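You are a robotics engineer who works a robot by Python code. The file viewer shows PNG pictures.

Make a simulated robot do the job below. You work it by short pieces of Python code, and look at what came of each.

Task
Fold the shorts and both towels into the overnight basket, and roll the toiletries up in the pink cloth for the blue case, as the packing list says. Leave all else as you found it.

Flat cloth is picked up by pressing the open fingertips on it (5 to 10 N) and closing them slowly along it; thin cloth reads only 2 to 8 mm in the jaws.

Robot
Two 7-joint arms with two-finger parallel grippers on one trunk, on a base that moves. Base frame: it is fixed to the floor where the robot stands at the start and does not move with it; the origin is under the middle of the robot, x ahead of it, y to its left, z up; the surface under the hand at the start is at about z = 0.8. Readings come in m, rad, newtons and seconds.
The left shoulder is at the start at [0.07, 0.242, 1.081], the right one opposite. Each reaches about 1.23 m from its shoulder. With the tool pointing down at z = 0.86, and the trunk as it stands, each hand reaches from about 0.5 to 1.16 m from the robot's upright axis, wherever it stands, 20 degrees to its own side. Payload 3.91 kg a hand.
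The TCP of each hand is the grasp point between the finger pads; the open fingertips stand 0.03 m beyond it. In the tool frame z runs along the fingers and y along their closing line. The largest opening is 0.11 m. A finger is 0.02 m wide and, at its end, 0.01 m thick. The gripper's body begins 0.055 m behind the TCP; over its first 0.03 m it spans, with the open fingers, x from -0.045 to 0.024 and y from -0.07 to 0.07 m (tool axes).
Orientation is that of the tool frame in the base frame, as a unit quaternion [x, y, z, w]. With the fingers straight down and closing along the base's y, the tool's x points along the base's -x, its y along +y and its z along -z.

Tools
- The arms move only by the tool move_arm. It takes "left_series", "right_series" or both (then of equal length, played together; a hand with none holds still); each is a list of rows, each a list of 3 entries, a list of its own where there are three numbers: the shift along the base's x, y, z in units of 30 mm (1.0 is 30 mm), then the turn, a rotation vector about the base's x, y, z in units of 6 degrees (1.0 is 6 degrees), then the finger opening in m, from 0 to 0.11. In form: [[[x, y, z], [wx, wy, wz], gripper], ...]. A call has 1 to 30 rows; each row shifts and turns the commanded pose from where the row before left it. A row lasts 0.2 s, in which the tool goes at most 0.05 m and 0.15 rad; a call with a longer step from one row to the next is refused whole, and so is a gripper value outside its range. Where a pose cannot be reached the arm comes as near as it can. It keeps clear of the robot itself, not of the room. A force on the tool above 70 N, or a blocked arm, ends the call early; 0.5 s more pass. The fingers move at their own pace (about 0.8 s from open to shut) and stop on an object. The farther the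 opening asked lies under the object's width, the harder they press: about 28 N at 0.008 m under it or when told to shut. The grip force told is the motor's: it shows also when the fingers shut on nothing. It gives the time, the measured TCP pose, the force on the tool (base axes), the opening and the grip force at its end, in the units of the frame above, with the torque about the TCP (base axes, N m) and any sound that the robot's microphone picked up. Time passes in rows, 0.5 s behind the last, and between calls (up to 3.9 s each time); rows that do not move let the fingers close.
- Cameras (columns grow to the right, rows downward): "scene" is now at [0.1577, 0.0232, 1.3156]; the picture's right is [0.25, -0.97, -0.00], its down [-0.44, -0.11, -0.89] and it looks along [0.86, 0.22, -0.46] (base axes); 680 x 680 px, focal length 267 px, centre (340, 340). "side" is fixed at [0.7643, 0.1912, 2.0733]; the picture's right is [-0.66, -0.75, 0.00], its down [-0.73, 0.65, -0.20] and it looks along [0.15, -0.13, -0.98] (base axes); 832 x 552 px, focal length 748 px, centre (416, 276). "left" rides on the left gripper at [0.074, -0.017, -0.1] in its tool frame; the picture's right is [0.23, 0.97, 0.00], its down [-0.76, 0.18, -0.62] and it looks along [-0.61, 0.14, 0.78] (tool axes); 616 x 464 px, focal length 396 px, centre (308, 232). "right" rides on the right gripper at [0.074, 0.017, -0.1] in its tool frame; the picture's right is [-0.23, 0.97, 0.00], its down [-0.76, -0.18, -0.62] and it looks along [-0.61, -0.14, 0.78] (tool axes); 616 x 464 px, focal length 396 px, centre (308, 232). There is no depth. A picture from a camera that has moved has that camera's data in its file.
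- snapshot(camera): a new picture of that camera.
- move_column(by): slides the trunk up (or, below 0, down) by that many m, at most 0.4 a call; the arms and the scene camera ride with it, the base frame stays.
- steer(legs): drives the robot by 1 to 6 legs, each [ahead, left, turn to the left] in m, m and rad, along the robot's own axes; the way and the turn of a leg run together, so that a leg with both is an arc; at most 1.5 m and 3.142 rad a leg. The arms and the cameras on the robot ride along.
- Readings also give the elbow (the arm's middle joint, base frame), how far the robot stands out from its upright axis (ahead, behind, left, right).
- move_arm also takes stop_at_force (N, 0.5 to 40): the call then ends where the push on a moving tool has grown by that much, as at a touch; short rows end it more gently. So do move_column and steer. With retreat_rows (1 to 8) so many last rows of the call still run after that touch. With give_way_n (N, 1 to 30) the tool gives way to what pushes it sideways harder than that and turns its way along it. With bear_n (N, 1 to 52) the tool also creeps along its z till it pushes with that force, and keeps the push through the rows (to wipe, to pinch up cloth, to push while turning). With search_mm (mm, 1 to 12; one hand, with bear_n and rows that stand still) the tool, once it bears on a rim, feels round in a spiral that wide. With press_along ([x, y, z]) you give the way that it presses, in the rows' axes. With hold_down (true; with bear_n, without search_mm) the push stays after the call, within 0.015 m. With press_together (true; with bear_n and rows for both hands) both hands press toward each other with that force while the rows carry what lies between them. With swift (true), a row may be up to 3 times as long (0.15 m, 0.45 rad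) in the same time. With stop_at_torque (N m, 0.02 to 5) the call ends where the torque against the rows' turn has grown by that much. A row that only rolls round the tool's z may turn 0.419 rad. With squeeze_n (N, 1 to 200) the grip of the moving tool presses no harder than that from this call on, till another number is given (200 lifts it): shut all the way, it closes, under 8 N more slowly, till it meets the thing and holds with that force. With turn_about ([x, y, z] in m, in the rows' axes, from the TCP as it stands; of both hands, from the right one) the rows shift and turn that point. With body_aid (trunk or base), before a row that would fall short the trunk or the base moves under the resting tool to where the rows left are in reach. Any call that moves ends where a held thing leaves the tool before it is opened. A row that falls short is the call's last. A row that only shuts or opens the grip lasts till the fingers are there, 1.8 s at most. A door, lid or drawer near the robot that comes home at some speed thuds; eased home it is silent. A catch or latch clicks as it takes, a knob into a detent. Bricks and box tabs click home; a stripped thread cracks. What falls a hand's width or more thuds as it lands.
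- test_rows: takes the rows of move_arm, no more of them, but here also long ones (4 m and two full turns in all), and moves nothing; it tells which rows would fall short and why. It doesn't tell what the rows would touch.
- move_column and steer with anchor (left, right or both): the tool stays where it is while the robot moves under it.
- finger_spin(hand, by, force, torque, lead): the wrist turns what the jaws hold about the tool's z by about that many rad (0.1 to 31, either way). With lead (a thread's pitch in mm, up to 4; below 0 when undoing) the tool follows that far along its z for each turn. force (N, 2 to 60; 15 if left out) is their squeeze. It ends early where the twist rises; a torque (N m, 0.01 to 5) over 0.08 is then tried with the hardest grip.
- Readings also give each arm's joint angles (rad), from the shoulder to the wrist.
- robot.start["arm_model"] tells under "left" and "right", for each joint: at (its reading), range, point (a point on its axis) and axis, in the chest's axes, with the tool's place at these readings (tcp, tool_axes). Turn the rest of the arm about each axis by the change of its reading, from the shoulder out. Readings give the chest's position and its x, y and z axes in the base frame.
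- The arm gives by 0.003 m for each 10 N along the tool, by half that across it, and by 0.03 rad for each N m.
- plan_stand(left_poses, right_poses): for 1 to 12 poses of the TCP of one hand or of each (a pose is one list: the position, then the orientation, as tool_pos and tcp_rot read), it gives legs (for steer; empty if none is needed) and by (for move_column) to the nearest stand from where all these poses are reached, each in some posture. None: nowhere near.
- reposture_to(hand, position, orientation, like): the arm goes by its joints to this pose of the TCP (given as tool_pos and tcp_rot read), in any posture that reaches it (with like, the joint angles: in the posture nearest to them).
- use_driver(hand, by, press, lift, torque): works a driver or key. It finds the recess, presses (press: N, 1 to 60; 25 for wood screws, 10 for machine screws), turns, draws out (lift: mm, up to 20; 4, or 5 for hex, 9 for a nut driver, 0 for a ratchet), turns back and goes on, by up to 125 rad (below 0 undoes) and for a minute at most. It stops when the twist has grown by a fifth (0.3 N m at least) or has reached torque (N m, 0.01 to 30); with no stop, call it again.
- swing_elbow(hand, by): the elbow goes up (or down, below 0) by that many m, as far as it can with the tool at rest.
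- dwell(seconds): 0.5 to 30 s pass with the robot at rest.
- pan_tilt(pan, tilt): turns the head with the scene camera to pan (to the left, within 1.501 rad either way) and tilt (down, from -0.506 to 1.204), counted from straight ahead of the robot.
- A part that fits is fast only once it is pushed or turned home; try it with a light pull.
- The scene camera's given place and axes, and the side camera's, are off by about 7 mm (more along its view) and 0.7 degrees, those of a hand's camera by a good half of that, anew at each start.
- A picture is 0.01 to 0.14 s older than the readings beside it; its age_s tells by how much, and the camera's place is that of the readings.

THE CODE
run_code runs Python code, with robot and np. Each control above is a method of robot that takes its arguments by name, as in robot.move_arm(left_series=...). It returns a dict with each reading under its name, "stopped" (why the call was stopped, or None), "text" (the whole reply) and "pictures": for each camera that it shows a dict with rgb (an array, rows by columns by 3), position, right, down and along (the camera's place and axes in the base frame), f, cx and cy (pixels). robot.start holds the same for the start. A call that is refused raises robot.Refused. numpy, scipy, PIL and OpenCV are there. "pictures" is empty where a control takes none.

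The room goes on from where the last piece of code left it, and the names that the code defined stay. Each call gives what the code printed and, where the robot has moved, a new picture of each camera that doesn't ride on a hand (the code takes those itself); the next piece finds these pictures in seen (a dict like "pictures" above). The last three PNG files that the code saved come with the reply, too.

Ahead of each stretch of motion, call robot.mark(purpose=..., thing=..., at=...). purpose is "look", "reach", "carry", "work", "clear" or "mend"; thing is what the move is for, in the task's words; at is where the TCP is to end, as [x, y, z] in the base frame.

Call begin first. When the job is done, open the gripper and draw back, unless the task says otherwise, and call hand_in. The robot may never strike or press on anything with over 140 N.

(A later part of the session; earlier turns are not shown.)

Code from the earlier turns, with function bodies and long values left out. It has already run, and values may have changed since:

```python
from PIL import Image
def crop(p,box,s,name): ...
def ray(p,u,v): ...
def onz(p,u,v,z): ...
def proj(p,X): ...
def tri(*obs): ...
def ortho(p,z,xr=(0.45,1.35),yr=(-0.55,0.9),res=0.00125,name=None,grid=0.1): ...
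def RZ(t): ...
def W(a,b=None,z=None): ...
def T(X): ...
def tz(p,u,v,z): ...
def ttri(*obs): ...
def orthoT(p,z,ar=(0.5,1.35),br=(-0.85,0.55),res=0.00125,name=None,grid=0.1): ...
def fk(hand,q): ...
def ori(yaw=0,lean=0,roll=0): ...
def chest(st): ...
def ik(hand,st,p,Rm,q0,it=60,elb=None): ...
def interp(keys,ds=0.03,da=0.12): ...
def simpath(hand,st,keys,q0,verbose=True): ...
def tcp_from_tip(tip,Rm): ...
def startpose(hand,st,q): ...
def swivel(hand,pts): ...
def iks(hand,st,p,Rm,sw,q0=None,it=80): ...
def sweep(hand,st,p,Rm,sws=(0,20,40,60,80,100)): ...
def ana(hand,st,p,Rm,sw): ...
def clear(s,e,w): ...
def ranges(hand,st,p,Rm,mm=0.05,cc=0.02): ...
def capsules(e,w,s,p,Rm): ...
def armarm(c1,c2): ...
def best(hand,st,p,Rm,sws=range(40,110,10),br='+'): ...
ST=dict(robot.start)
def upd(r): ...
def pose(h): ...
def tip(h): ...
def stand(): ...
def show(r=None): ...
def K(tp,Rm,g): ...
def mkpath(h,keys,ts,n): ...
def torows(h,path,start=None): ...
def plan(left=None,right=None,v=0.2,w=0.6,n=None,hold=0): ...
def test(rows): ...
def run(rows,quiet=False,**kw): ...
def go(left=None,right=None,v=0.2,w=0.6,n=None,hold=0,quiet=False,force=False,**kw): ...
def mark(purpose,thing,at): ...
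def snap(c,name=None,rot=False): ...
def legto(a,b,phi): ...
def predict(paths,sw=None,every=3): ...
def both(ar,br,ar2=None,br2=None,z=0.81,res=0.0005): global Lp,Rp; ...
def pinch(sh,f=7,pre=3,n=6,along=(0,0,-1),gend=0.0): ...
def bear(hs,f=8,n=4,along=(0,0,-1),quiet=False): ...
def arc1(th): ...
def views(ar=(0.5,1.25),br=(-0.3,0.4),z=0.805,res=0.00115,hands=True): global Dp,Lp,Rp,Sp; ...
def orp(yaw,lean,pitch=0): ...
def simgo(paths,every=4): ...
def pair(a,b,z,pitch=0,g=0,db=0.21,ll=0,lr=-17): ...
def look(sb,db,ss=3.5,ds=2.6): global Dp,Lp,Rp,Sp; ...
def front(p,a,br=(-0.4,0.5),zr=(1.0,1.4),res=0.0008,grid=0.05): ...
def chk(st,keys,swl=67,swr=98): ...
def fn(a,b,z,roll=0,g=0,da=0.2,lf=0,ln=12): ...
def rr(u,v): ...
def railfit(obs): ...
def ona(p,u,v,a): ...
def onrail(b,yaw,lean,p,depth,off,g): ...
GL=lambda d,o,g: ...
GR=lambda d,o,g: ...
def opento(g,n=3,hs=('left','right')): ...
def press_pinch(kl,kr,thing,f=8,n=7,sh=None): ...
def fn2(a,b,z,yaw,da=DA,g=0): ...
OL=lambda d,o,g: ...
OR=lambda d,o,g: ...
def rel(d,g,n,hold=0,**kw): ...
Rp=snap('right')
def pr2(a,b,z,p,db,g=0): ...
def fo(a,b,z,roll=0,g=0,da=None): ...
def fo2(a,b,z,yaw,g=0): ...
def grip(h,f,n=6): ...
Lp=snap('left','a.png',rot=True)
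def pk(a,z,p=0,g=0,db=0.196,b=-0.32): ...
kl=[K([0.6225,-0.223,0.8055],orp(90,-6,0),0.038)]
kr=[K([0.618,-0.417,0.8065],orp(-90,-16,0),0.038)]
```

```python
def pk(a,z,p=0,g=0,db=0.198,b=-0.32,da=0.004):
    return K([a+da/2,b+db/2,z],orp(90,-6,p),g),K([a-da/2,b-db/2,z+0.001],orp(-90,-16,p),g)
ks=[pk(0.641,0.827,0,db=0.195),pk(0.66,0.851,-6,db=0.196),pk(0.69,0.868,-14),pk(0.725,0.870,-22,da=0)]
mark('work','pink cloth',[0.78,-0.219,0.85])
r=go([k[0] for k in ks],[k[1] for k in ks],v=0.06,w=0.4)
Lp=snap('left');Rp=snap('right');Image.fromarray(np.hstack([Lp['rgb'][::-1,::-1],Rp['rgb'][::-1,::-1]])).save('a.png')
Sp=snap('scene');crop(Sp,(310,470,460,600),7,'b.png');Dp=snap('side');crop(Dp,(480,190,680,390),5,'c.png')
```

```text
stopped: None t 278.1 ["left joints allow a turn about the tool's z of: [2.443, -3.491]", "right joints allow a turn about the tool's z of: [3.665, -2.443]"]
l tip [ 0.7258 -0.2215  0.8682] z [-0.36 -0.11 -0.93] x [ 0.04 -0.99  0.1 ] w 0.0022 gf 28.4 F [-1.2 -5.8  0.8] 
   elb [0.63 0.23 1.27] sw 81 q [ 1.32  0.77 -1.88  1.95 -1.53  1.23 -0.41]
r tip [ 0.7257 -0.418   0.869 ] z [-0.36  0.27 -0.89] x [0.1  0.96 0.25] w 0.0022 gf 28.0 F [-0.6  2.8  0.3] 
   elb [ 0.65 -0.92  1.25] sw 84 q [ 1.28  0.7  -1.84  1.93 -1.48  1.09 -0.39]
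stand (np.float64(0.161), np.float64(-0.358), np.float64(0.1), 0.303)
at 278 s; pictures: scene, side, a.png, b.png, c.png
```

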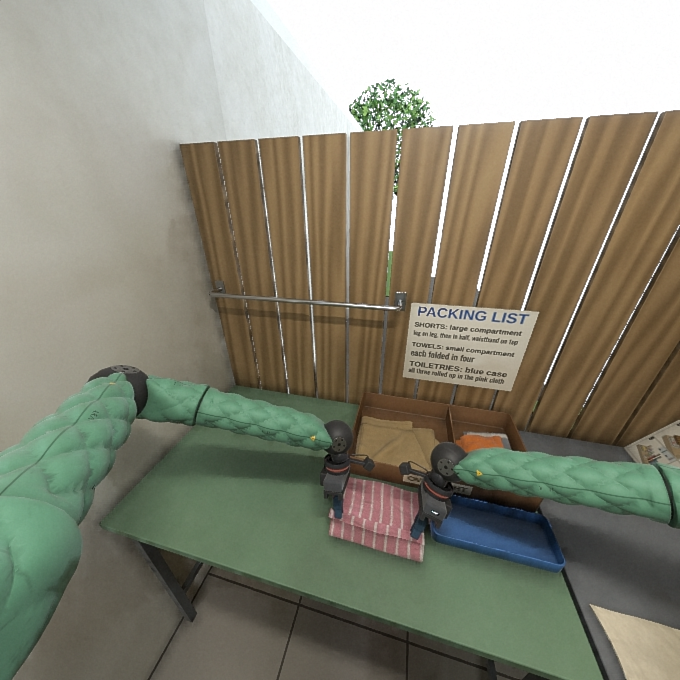

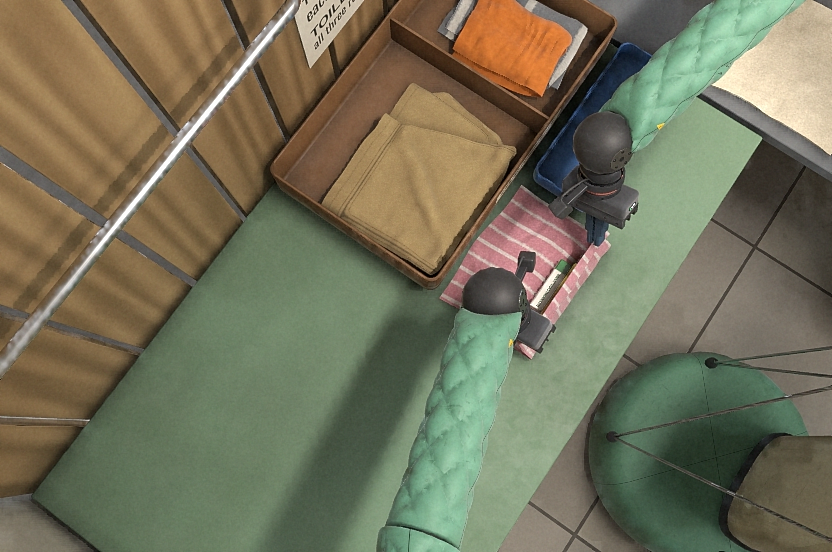

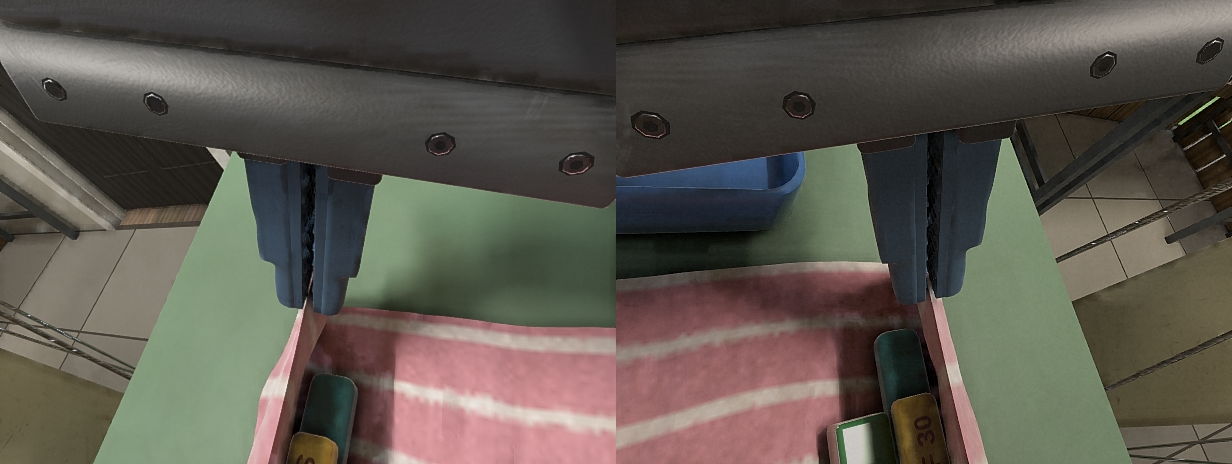

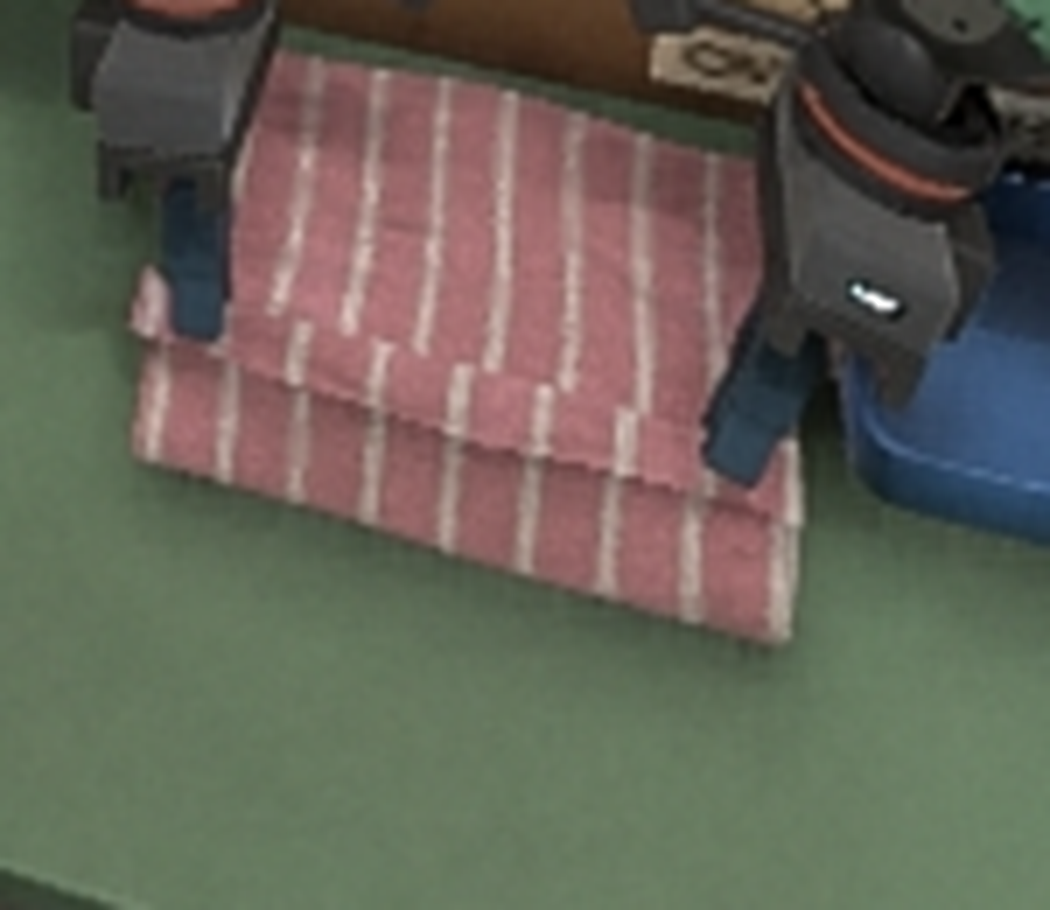

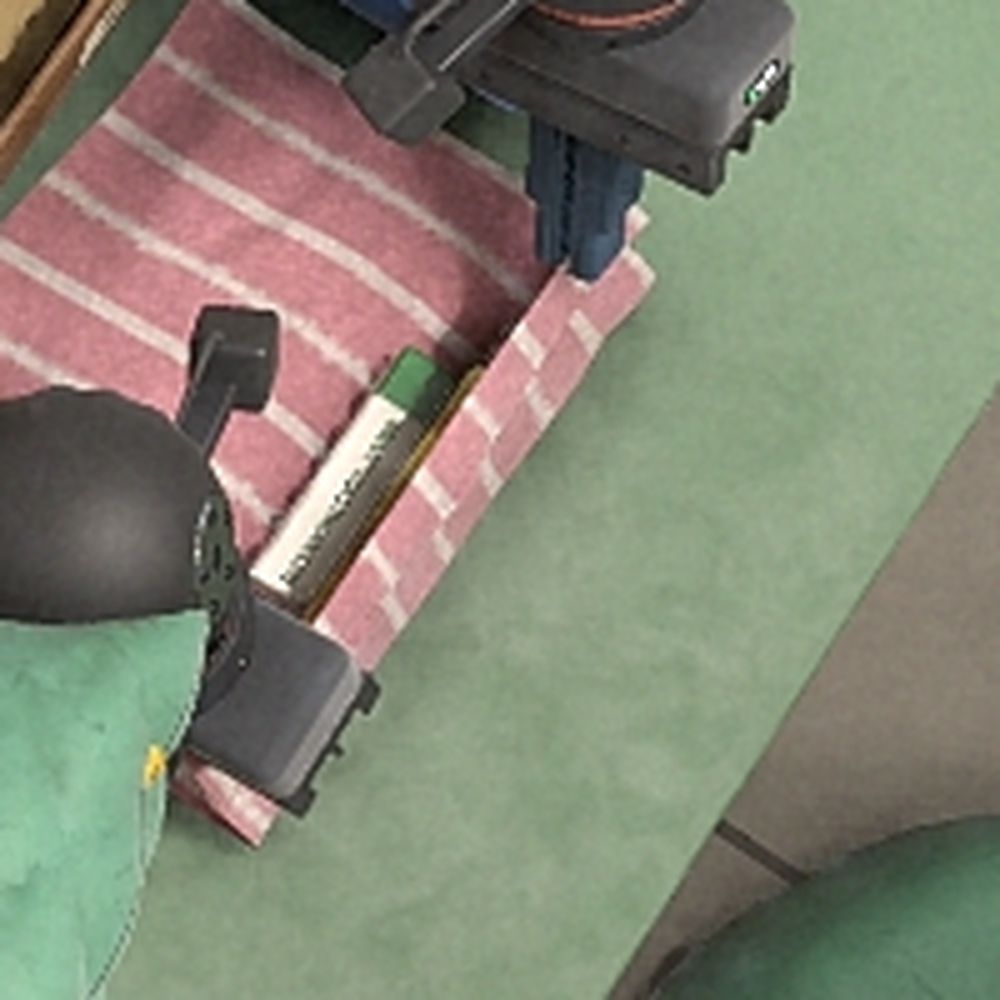

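```python
ks=[pk(0.748,0.856,-27,db=0.1955,da=0),pk(0.762,0.839,-31,db=0.195,da=0),pk(0.767,0.826,-32,db=0.195,da=0)]
mark('work','pink cloth',[0.783,-0.219,0.851])
r=go([k[0] for k in ks],[k[1] for k in ks],v=0.05,w=0.4)
def pics(sb=(310,470,460,600),db=(480,190,680,390)):
    global Lp,Rp,Sp,Dp
    Lp=snap('left');Rp=snap('right');Image.fromarray(np.hstack([Lp['rgb'][::-1,::-1],Rp['rgb'][::-1,::-1]])).save('a.png')
    Sp=snap('scene');crop(Sp,sb,7,'b.png');Dp=snap('side');crop(Dp,db,5,'c.png')
pics()
```

```text
stopped: None t 280.0 ["left joints allow a turn about the tool's z of: [2.269, -3.84]", "right joints allow a turn about the tool's z of: [4.014, -2.443]"]
l tip [ 0.7662 -0.2221  0.8255] z [-0.53 -0.1  -0.84] x [ 0.05 -0.99  0.09] w 0.0022 gf 27.4 F [-2.  -5.8  1.1] 
   elb [0.65 0.19 1.24] sw 80 q [ 1.27  0.67 -1.87  1.7  -1.33  1.32 -0.6 ]
r tip [ 0.7667 -0.4181  0.8267] z [-0.51  0.28 -0.82] x [0.15 0.96 0.24] w 0.0022 gf 28.2 F [-0.7  1.7  1. ] 
   elb [ 0.66 -0.89  1.21] sw 84 q [ 1.21  0.63 -1.8   1.69 -1.28  1.19 -0.57]
stand (np.float64(0.161), np.float64(-0.358), np.float64(0.1), 0.302)
at 280 s; pictures: scene, side, a.png, b.png, c.png
```

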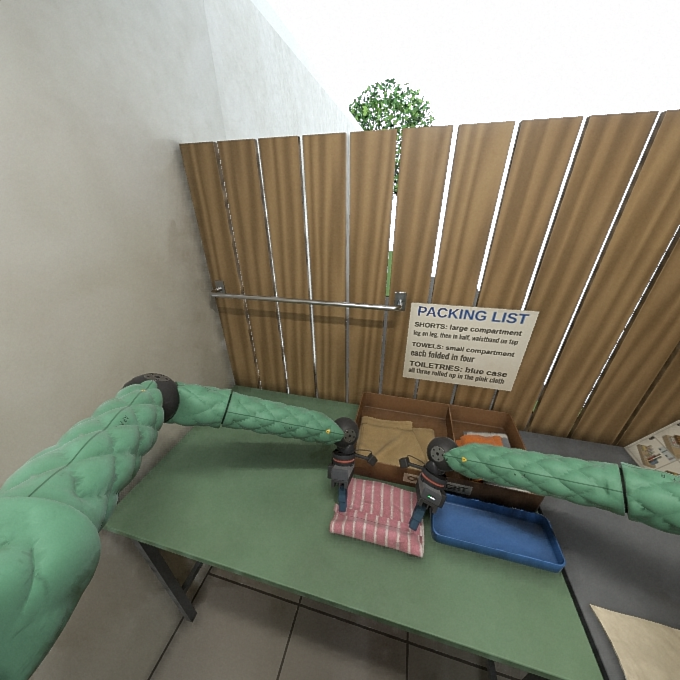

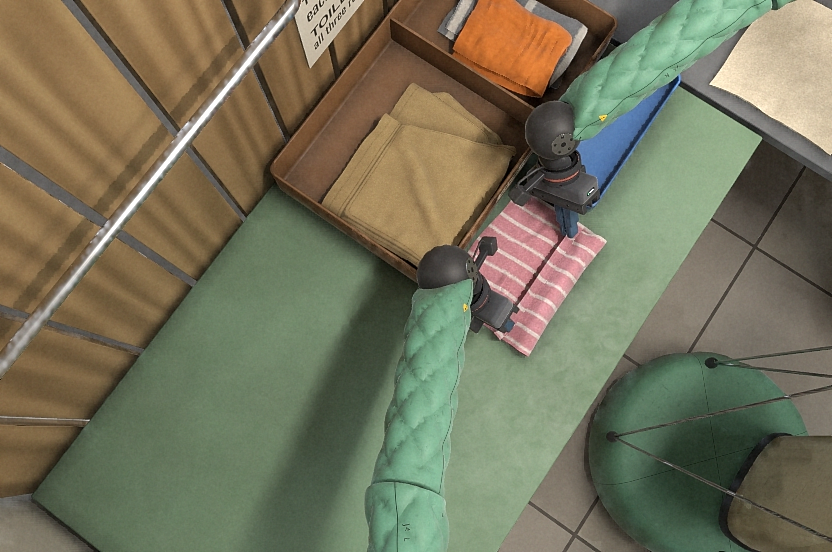

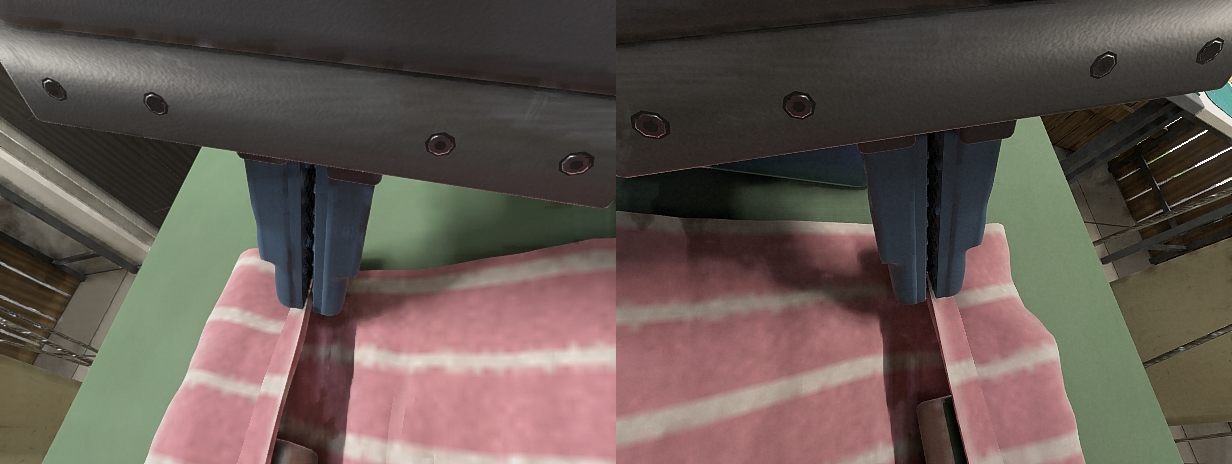

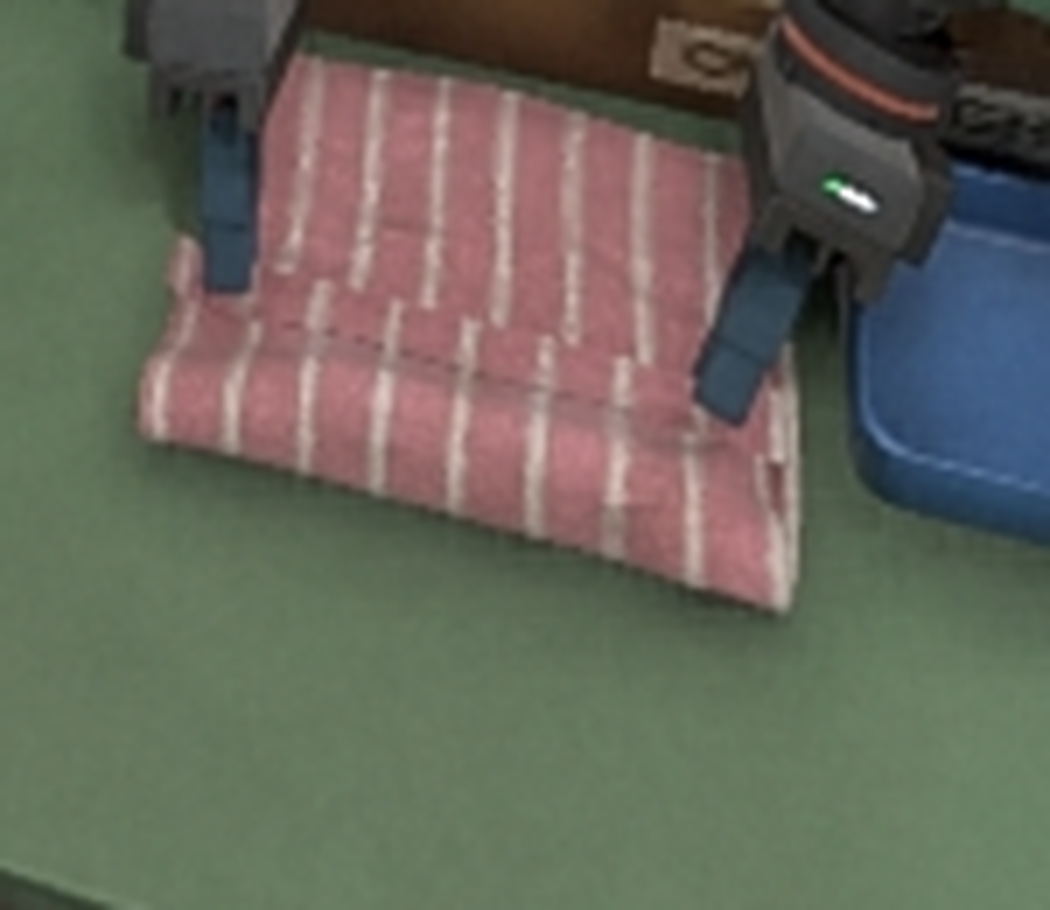

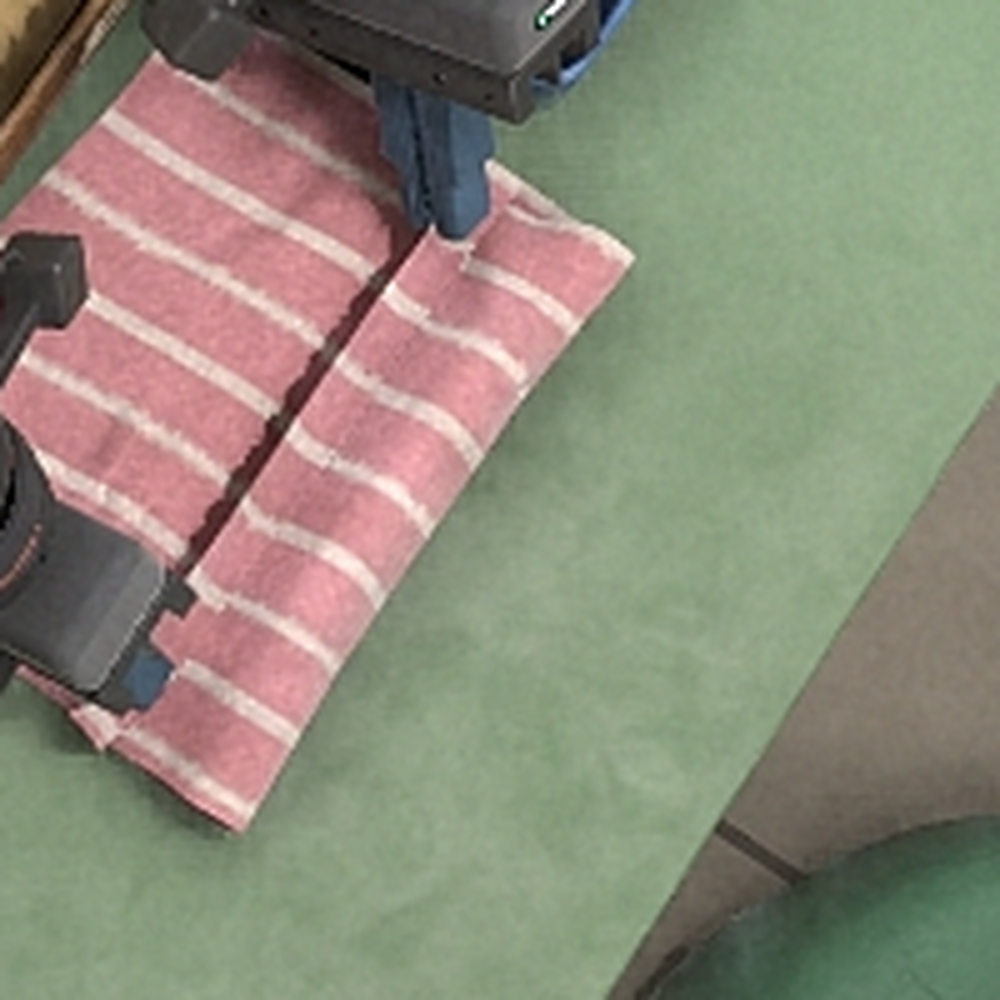

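```python
BC=-0.324
k1=pk(0.775,0.824,-30,0.018,db=0.195,da=0);k2=pk(0.79,0.855,-22,0.025,db=0.2,da=0)
kl=[k1[0],k2[0],K([0.82,-0.15,0.91],orp(85,-5,-8),0.04),K([0.85,-0.05,0.93],orp(80,-4,0),0.04)]
kr=[k1[1],k2[1],K([0.76,-0.39,0.885],orp(-90,-9,-6),0.05),K([0.728,BC,0.868],orp(-90,0,10),0.066)]
rows,paths=plan(kl,kr,v=0.12,w=0.5);print(len(rows['left']),test(rows));predict(paths,every=2)
for a,z,p in[(0.73,0.815,25),(0.73,0.815,0),(0.73,0.82,-30),(0.725,0.825,-50),(0.725,0.825,-60),(0.74,0.825,-55),(0.76,0.825,-50)]:
    k=K([a,BC,z],orp(-90,0,p),0.05)
    print(a,z,p,end=' ');predict({'left':[kl[-1]],'right':[k]},every=5)
```

```text
11 every row is in reach
 0 | l m0.70 e[0.66 0.19 1.24] c0.14 | r m0.76 e[ 0.67 -0.88  1.21] c0.14 aa 0.04
 2 | l m0.70 e[0.65 0.21 1.27] c0.18 | r m0.74 e[ 0.66 -0.9   1.24] c0.19 aa 0.04
 4 | l m0.65 e[0.63 0.25 1.29] c0.14 | r m0.61 e[ 0.67 -0.9   1.26] c0.22 aa 0.06
 6 | l m0.61 e[0.6  0.28 1.31] c0.10 | r m0.52 e[ 0.69 -0.87  1.26] c0.23 aa 0.09
 8 | l m0.61 e[0.57 0.31 1.32] c0.08 | r m0.48 e[ 0.71 -0.83  1.26] c0.22 aa 0.12
10 | l m0.61 e[0.55 0.32 1.32] c0.06 | r m0.48 e[ 0.72 -0.79  1.25] c0.21 aa 0.14
10 | l m0.61 e[0.55 0.32 1.32] c0.06 | r m0.48 e[ 0.72 -0.79  1.25] c0.21 aa 0.14
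0.73 0.815 25  0 | l m0.61 e[0.55 0.32 1.32] c0.06 | r m0.30 e[ 0.72 -0.78  1.21] c0.14 aa 0.19
 0 | l m0.61 e[0.55 0.32 1.32] c0.06 | r m0.30 e[ 0.72 -0.78  1.21] c0.14 aa 0.19
0.73 0.815 0  0 | l m0.61 e[0.55 0.32 1.32] c0.06 | r m0.61 e[ 0.72 -0.79  1.23] c0.16 aa 0.15
 0 | l m0.61 e[0.55 0.32 1.32] c0.06 | r m0.61 e[ 0.72 -0.79  1.23] c0.16 aa 0.15
0.73 0.82 -30  0 | l m0.61 e[0.55 0.32 1.32] c0.06 | r m0.68 e[ 0.72 -0.77  1.21] c0.14 aa 0.13
 0 | l m0.61 e[0.55 0.32 1.32] c0.06 | r m0.68 e[ 0.72 -0.77  1.21] c0.14 aa 0.13
0.725 0.825 -50  0 | l m0.61 e[0.55 0.32 1.32] c0.06 | r m0.49 e[ 0.72 -0.74  1.19] c0.09 aa 0.15
 0 | l m0.61 e[0.55 0.32 1.32] c0.06 | r m0.49 e[ 0.72 -0.74  1.19] c0.09 aa 0.15
0.725 0.825 -60  0 | l m0.61 e[0.55 0.32 1.32] c0.06 | r m0.37 e[ 0.72 -0.72  1.17] c0.06 aa 0.16
 0 | l m0.61 e[0.55 0.32 1.32] c0.06 | r m0.37 e[ 0.72 -0.72  1.17] c0.06 aa 0.16
0.74 0.825 -55  0 | l m0.61 e[0.55 0.32 1.32] c0.06 | r m0.41 e[ 0.72 -0.72  1.18] c0.08 aa 0.15
 0 | l m0.61 e[0.55 0.32 1.32] c0.06 | r m0.41 e[ 0.72 -0.72  1.18] c0.08 aa 0.15
0.76 0.825 -50  0 | l m0.61 e[0.55 0.32 1.32] c0.06 | r m0.44 e[ 0.73 -0.73  1.19] c0.09 aa 0.15
 0 | l m0.61 e[0.55 0.32 1.32] c0.06 | r m0.44 e[ 0.73 -0.73  1.19] c0.09 aa 0.15
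at 280 s; pictures: scene, side
```

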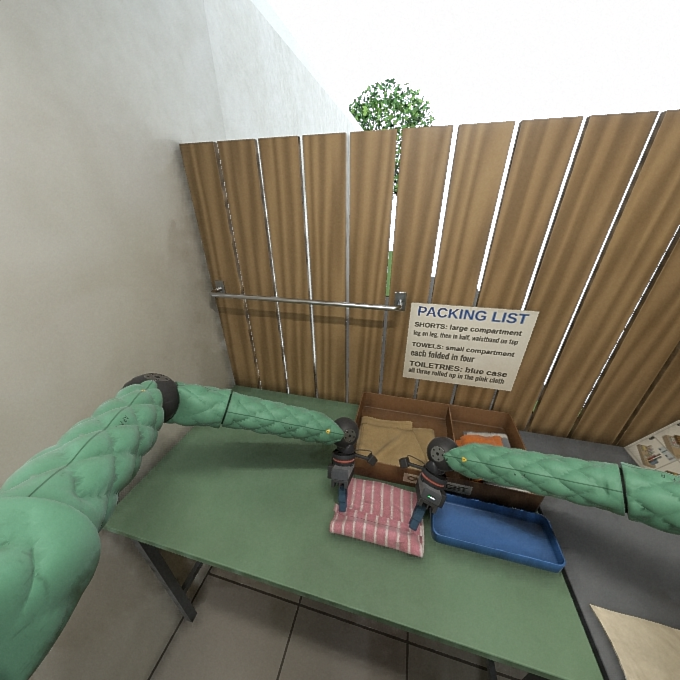

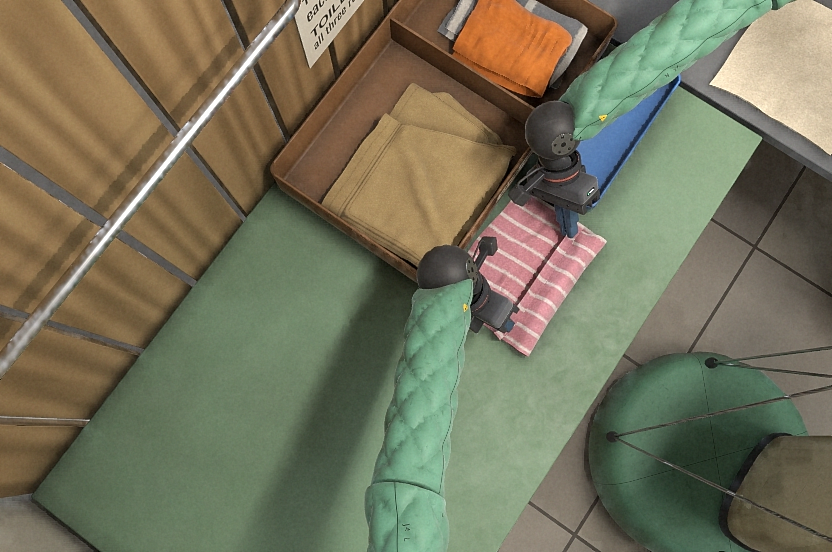

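```python
k0=pk(0.769,0.821,-31,0.0,db=0.195,da=0);k1=pk(0.779,0.822,-29,0.018,db=0.195,da=0)
mark('work','pink cloth',[0.794,-0.219,0.848])
go([k0[0]],[k0[1]],n=2,quiet=True)
mark('clear','pink cloth',[0.87,-0.09,0.97])
rows,_=plan([k1[0]],[k1[1]],n=3)
for h in rows:
    for x in rows[h]:x[2]=0.018
run(rows,quiet=True)
k2=pk(0.797,0.848,-21,0.022,db=0.2,da=0)
kl=[k2[0],K([0.83,-0.16,0.91],orp(86,-5,-8),0.04),K([0.87,-0.085,0.94],orp(82,-4,0),0.04)]
kr=[k2[1],K([0.77,-0.39,0.882],orp(-90,-9,-6),0.05),K([0.728,BC,0.868],orp(-90,0,10),0.066)]
mark('reach','pink cloth',[0.723,BC,0.897])
r=go(kl,kr,v=0.11,w=0.5)
pics()
```

```text
stopped: None t 285.1 ["left joints allow a turn about the tool's z of: [2.269, -3.665]", "right joints allow a turn about the tool's z of: [3.665, -3.491]"]
l tip [ 0.8698 -0.0837  0.9403] z [-0.02 -0.07 -1.  ] x [-0.14 -0.99  0.07] w 0.0403 gf 0.0 F [-0.3 -0.   0.5] 
   elb [0.57 0.3  1.34] sw 79 q [ 1.47  0.95 -1.86  1.9  -1.71  1.18 -0.74]
r tip [ 0.7284 -0.3221  0.8685] z [ 0.18 -0.01 -0.98] x [ 0.    1.   -0.01] w 0.0662 gf 0.1 F [0.5 0.2 0.3] 
   elb [ 0.73 -0.79  1.27] sw 82 q [ 1.37  0.42 -1.98  2.05 -2.17  1.28  0.24]
stand (np.float64(0.161), np.float64(-0.358), np.float64(0.1), 0.302)
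at 285 s; pictures: scene, side, a.png, b.png, c.png
```

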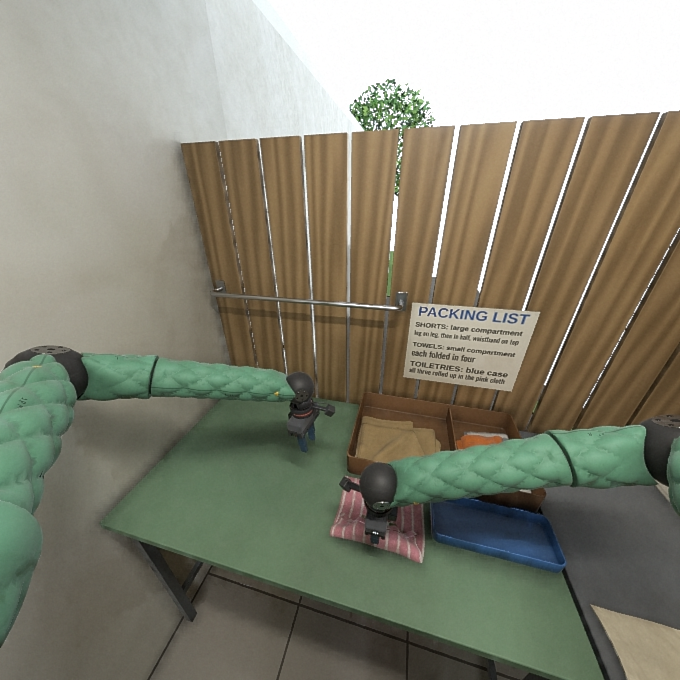

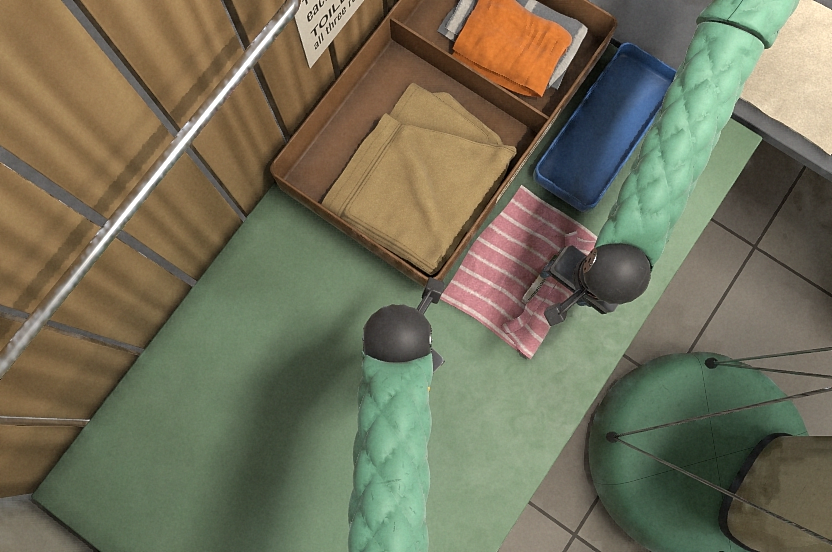

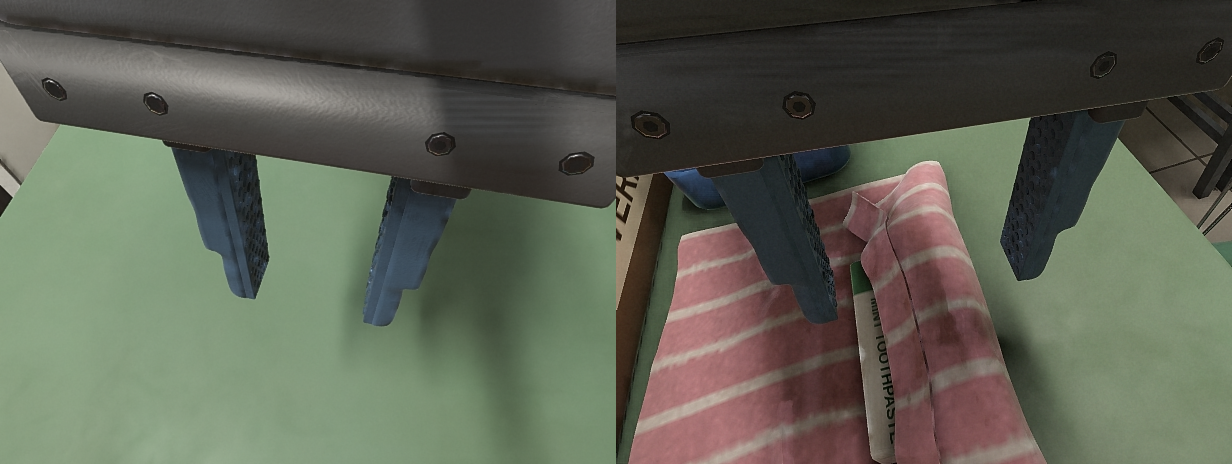

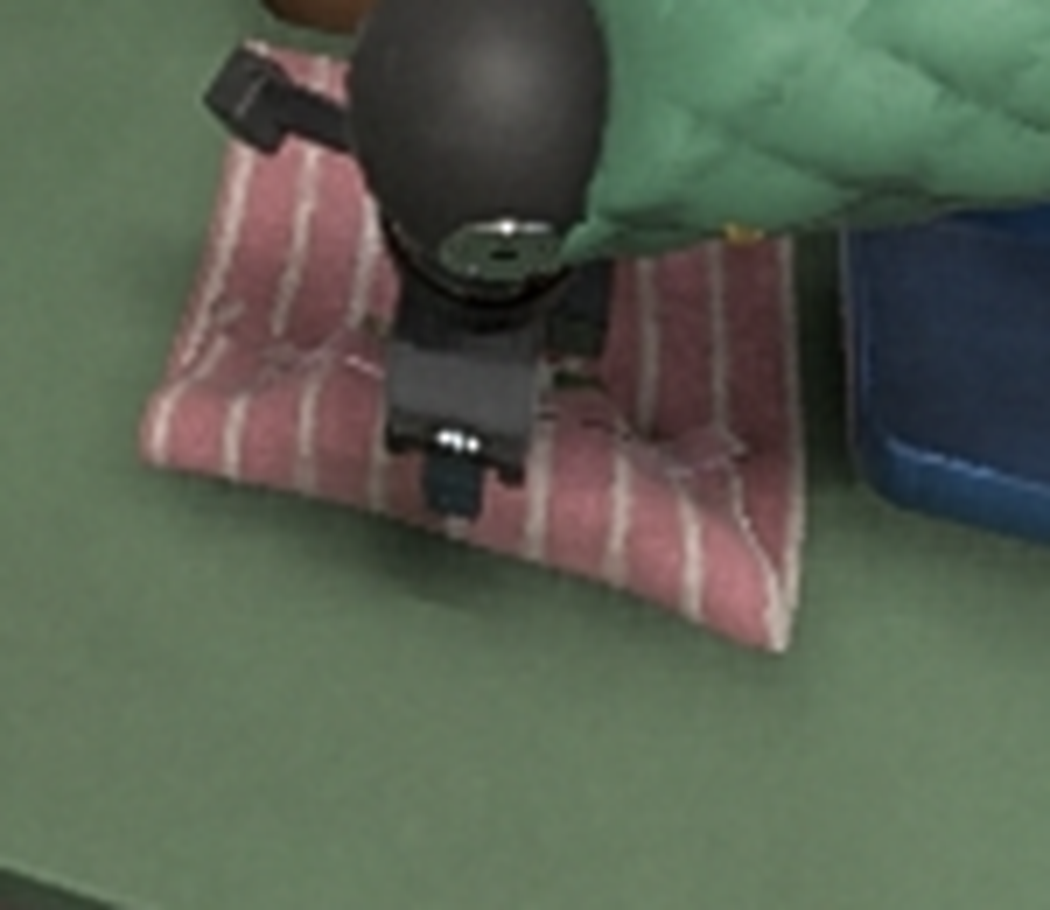

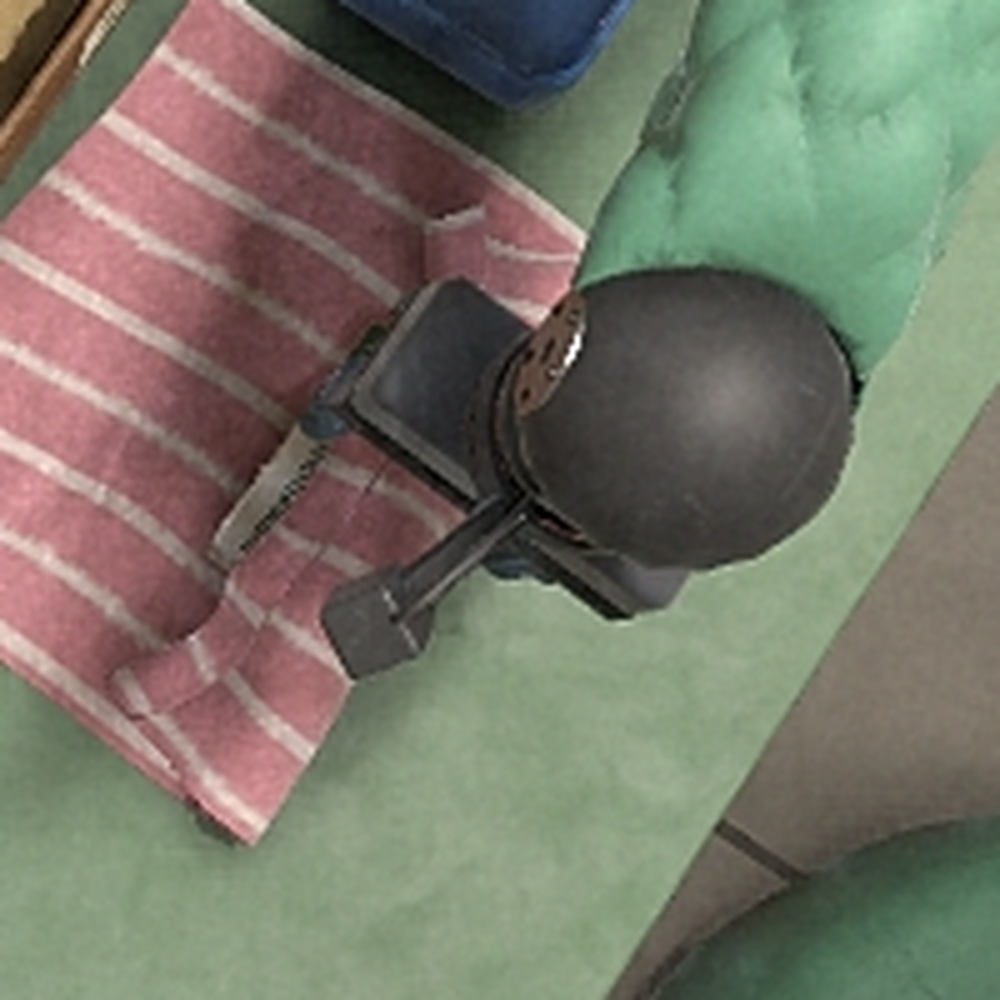

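```python
im=Rp['rgb'][::-1,::-1]
Image.fromarray(np.clip(im.astype(float)*1.5,0,255).astype(np.uint8)).crop((150,140,450,464)).resize((1050,1134),Image.LANCZOS).save('a.png')
def tq(u,v,z): return tz(Rp,*rr(u,v),z)
for nm,(u,v),z in[('paste far top',(247,400),0.826),('paste far top r',(236,270),0.826),('crest',(279,440),0.829),('crest mid',(272,350),0.829),('crest r',(250,275),0.829),('hem edge',(319,440),0.834),('hem edge mid',(308,350),0.834),('rear sil',(415,440),0.815),('rear sil mid',(380,330),0.815),('rear r',(345,230),0.815)]:
    print(nm,tq(u,v,z))
views(ar=(0.62,0.92),br=(-0.48,-0.16),z=0.82,res=0.00045,hands=False)
```

```text
paste far top [ 0.7678 -0.3022  0.826 ]
paste far top r [ 0.7643 -0.3697  0.826 ]
crest [ 0.7565 -0.2826  0.829 ]
crest mid [ 0.7526 -0.3195  0.829 ]
crest r [ 0.7567 -0.3621  0.829 ]
hem edge [ 0.7404 -0.2776  0.834 ]
hem edge mid [ 0.7363 -0.3127  0.834 ]
rear sil [ 0.7041 -0.2708  0.815 ]
rear sil mid [ 0.7017 -0.3193  0.815 ]
rear r [ 0.7004 -0.3825  0.815 ]
at 285 s; pictures: a.png, b.png
```

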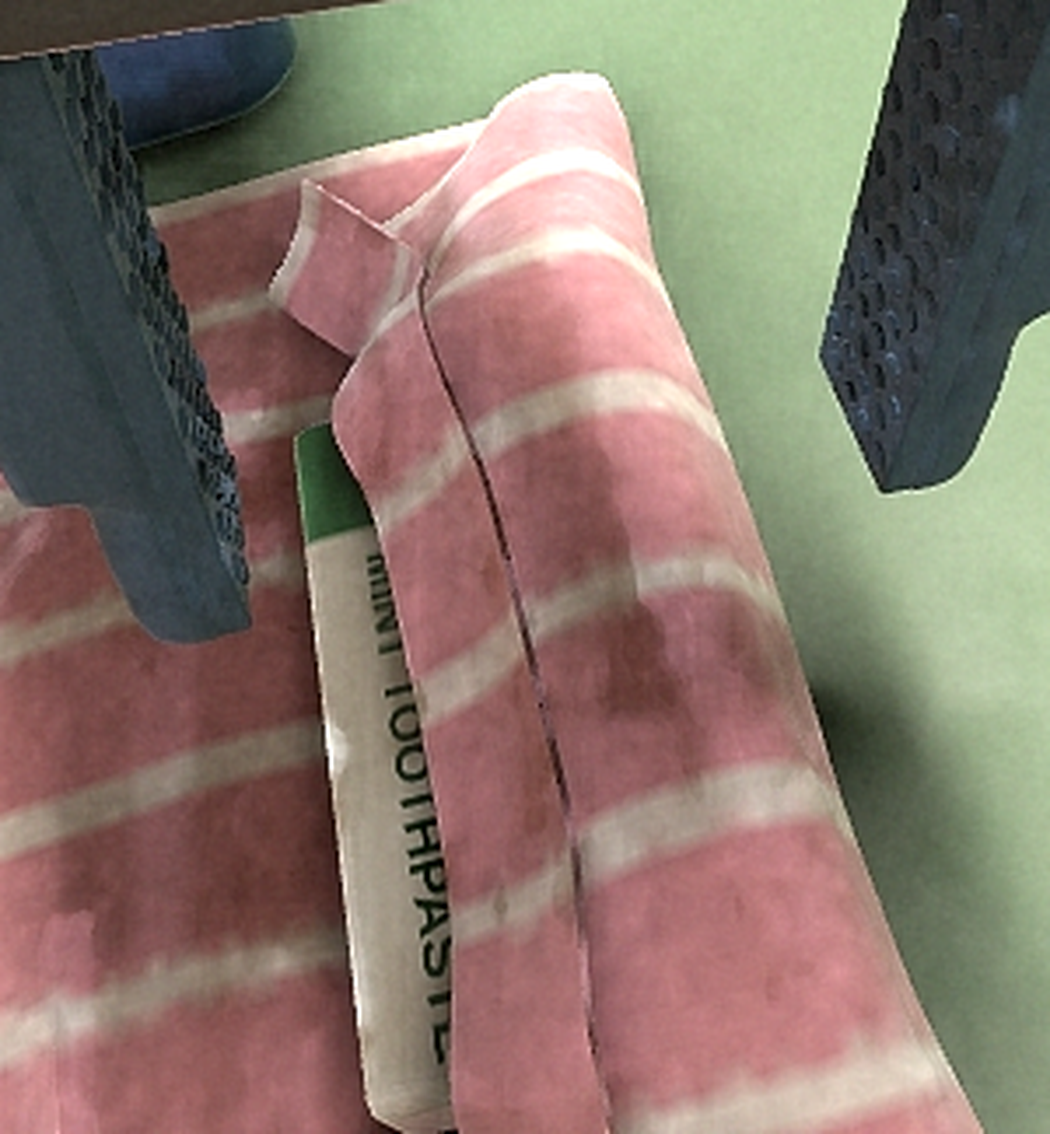

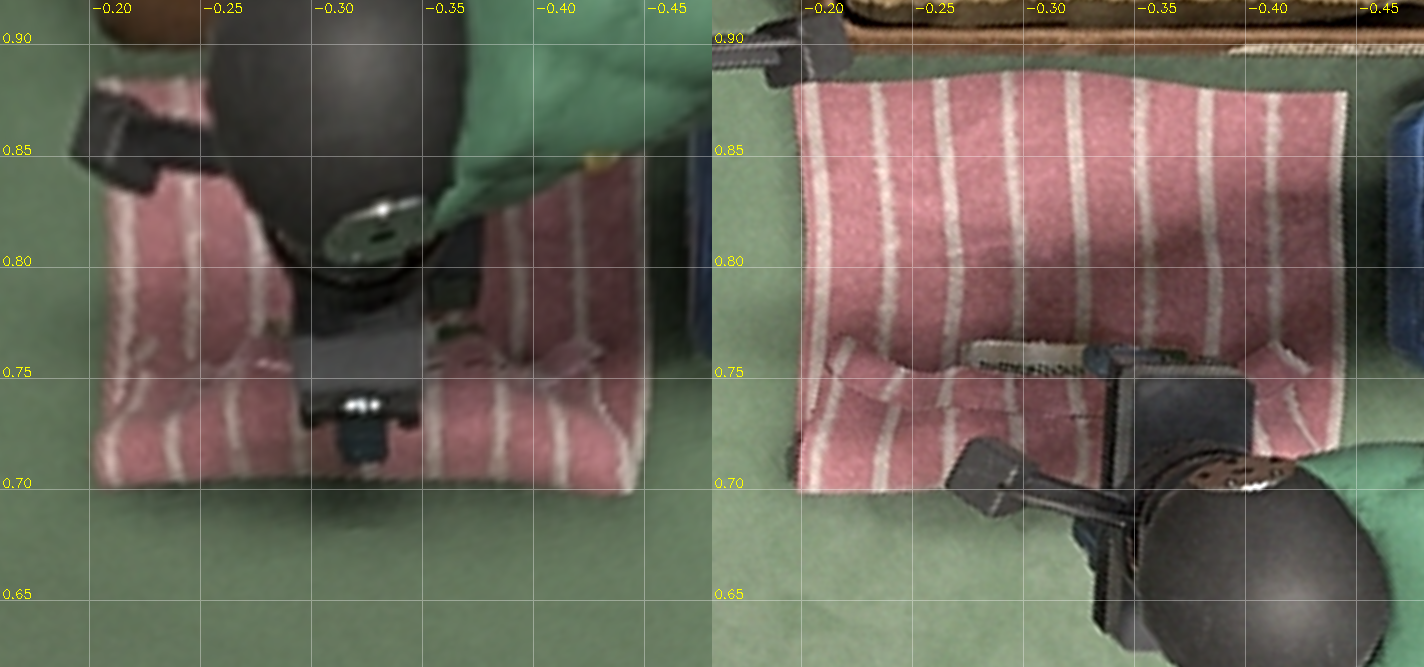

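```python
def zq(x,y): return (150+x/3.5,140+y/3.5)
def onb(p,u,v,b):
    A=T(onz(p,u,v,0.8));B=T(onz(p,u,v,0.9));t=(b-A[1])/(B[1]-A[1]);return (A+t*(B-A)).round(4)
S_={'A':((335,950),[(460,925),(578,865),(650,825),(720,805),(780,790),(830,815)]),
'B':((320,735),[(425,712),(525,625),(600,590),(680,575),(740,580),(780,615)]),
'C':((295,570),[(385,520),(470,445),(550,405),(620,388),(680,400),(720,440)]),
'D':((320,410),[(375,345),(430,300),(500,262),(570,243),(620,255),(660,285)])}
for k,(b0,pts) in S_.items():
    B=tq(*zq(*b0),0.804);print(k,B)
    for x,y in pts: print('   ',onb(Rp,*rr(*zq(x,y)),B[1]), tq(*zq(x,y),0.83))
print(T(Rp['position']))
```

```text
A [ 0.7749 -0.3041  0.804 ]
    [ 0.7583 -0.3041  0.7981] [ 0.7527 -0.2952  0.83  ]
    [ 0.7392 -0.3041  0.8091] [ 0.7374 -0.2979  0.83  ]
    [ 0.7282 -0.3041  0.8166] [ 0.7278 -0.3     0.83  ]
    [ 0.7187 -0.3041  0.8162] [ 0.719  -0.2999  0.83  ]
    [ 0.7106 -0.3041  0.815 ] [ 0.7116 -0.2995  0.83  ]
    [ 0.7039 -0.3041  0.7976] [ 0.7069 -0.2951  0.83  ]
B [ 0.7729 -0.3348  0.804 ]
    [ 0.7571 -0.3348  0.801 ] [ 0.7521 -0.3221  0.83  ]
    [ 0.7376 -0.3348  0.8198] [ 0.7368 -0.3299  0.83  ]
    [ 0.7259 -0.3348  0.8236] [ 0.7258 -0.3316  0.83  ]
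    [ 0.7145 -0.3348  0.8209] [ 0.7149 -0.3304  0.83  ]
    [ 0.7061 -0.3348  0.8137] [ 0.7076 -0.3272  0.83  ]
    [ 0.7007 -0.3348  0.7976] [ 0.7042 -0.3209  0.83  ]
C [ 0.7733 -0.3635  0.804 ]
    [ 0.756  -0.3635  0.8109] [ 0.7527 -0.3518  0.83  ]
    [ 0.7388 -0.3635  0.8247] [ 0.7383 -0.36    0.83  ]
    [ 0.7254 -0.3635  0.8289] [ 0.7254 -0.3627  0.83  ]
    [ 0.7146 -0.3635  0.8279] [ 0.7147 -0.3621  0.83  ]
    [ 0.706  -0.3635  0.8199] [ 0.7069 -0.357   0.83  ]
    [ 0.7007 -0.3635  0.8049] [ 0.7035 -0.3487  0.83  ]
D [ 0.765  -0.3932  0.804 ]
    [ 0.7512 -0.3932  0.8173] [ 0.7492 -0.3831  0.83  ]
    [ 0.7397 -0.3932  0.8245] [ 0.7392 -0.3887  0.83  ]
    [ 0.7268 -0.3932  0.8287] [ 0.7267 -0.3921  0.83  ]
    [ 0.715  -0.3932  0.8283] [ 0.7151 -0.3918  0.83  ]
    [ 0.7074 -0.3932  0.8216] [ 0.7081 -0.3864  0.83  ]
    [ 0.7016 -0.3932  0.8106] [ 0.7038 -0.3784  0.83  ]
[ 0.7227765  -0.24756918  1.0007    ]
at 285 s; pictures: none, as the robot has not moved
```

```python
def KF(far,p,g,b=None):
    """far finger's inner tip edge at (a,z)"""
    q=np.radians(p);return K([far[0]-g/2*np.cos(q),BC if b is None else b,far[1]-g/2*np.sin(q)],orp(-90,0,p),g)
def KN(near,p,g,b=None):
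    q=np.radians(p);return K([near[0]+g/2*np.cos(q),BC if b is None else b,near[1]+g/2*np.sin(q)],orp(-90,0,p),g)
def tips():
    p,Rm=pose('right');g=ST['right_gripper_width'];t=tip('right');y=Rm[:,1]
    print('near',(t-g/2*y).round(4),'far',(t+g/2*y).round(4),'pitch %.1f'%np.degrees(np.arctan2(y[2],y[0])),'g',g,'gf',ST['right_finger_force'],'F',T(ST['right_wrist_force']).round(1))
def rpics(box=(130,120,470,464),sb=(310,470,460,600),db=(480,190,680,390)):
    global Rp,Sp,Dp
    Rp=snap('right');im=Rp['rgb'][::-1,::-1].astype(float)
    im=np.clip(im*min(1.8,120/im[200:,150:450].mean()),0,255).astype(np.uint8)
    x=Image.fromarray(im).crop(box);x.resize((x.width*3,x.height*3),Image.LANCZOS).save('a.png')
    Sp=snap('scene');Dp=snap('side')
    A=Image.fromarray(Sp['rgb']).crop(sb).resize((900,780),Image.LANCZOS);B=Image.fromarray(Dp['rgb']).crop(db).resize((780,780),Image.LANCZOS)
    Image.fromarray(np.hstack([np.array(A),np.array(B)])).save('b.png')
mark('work','pink cloth',[0.703,BC,0.862])
go(None,[KF((0.7425,0.851),14,0.066)],v=0.06,quiet=True);tips()
r=go(None,[KF((0.7425,0.8385),14,0.066)],n=6,hold=1,stop_at_force=1.5,quiet=True);tips()
rpics()
```

```text
near [ 0.6784 -0.3246  0.8353] far [ 0.7427 -0.3246  0.851 ] pitch 13.8 g 0.0662 gf 0.2 F [0.6 0.5 0.3]
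near [ 0.6783 -0.324   0.8218] far [ 0.7426 -0.3239  0.8376] pitch 13.8 g 0.0662 gf 0.0 F [0.9 0.6 0.8]
at 288 s; pictures: scene, side, a.png, b.png
```

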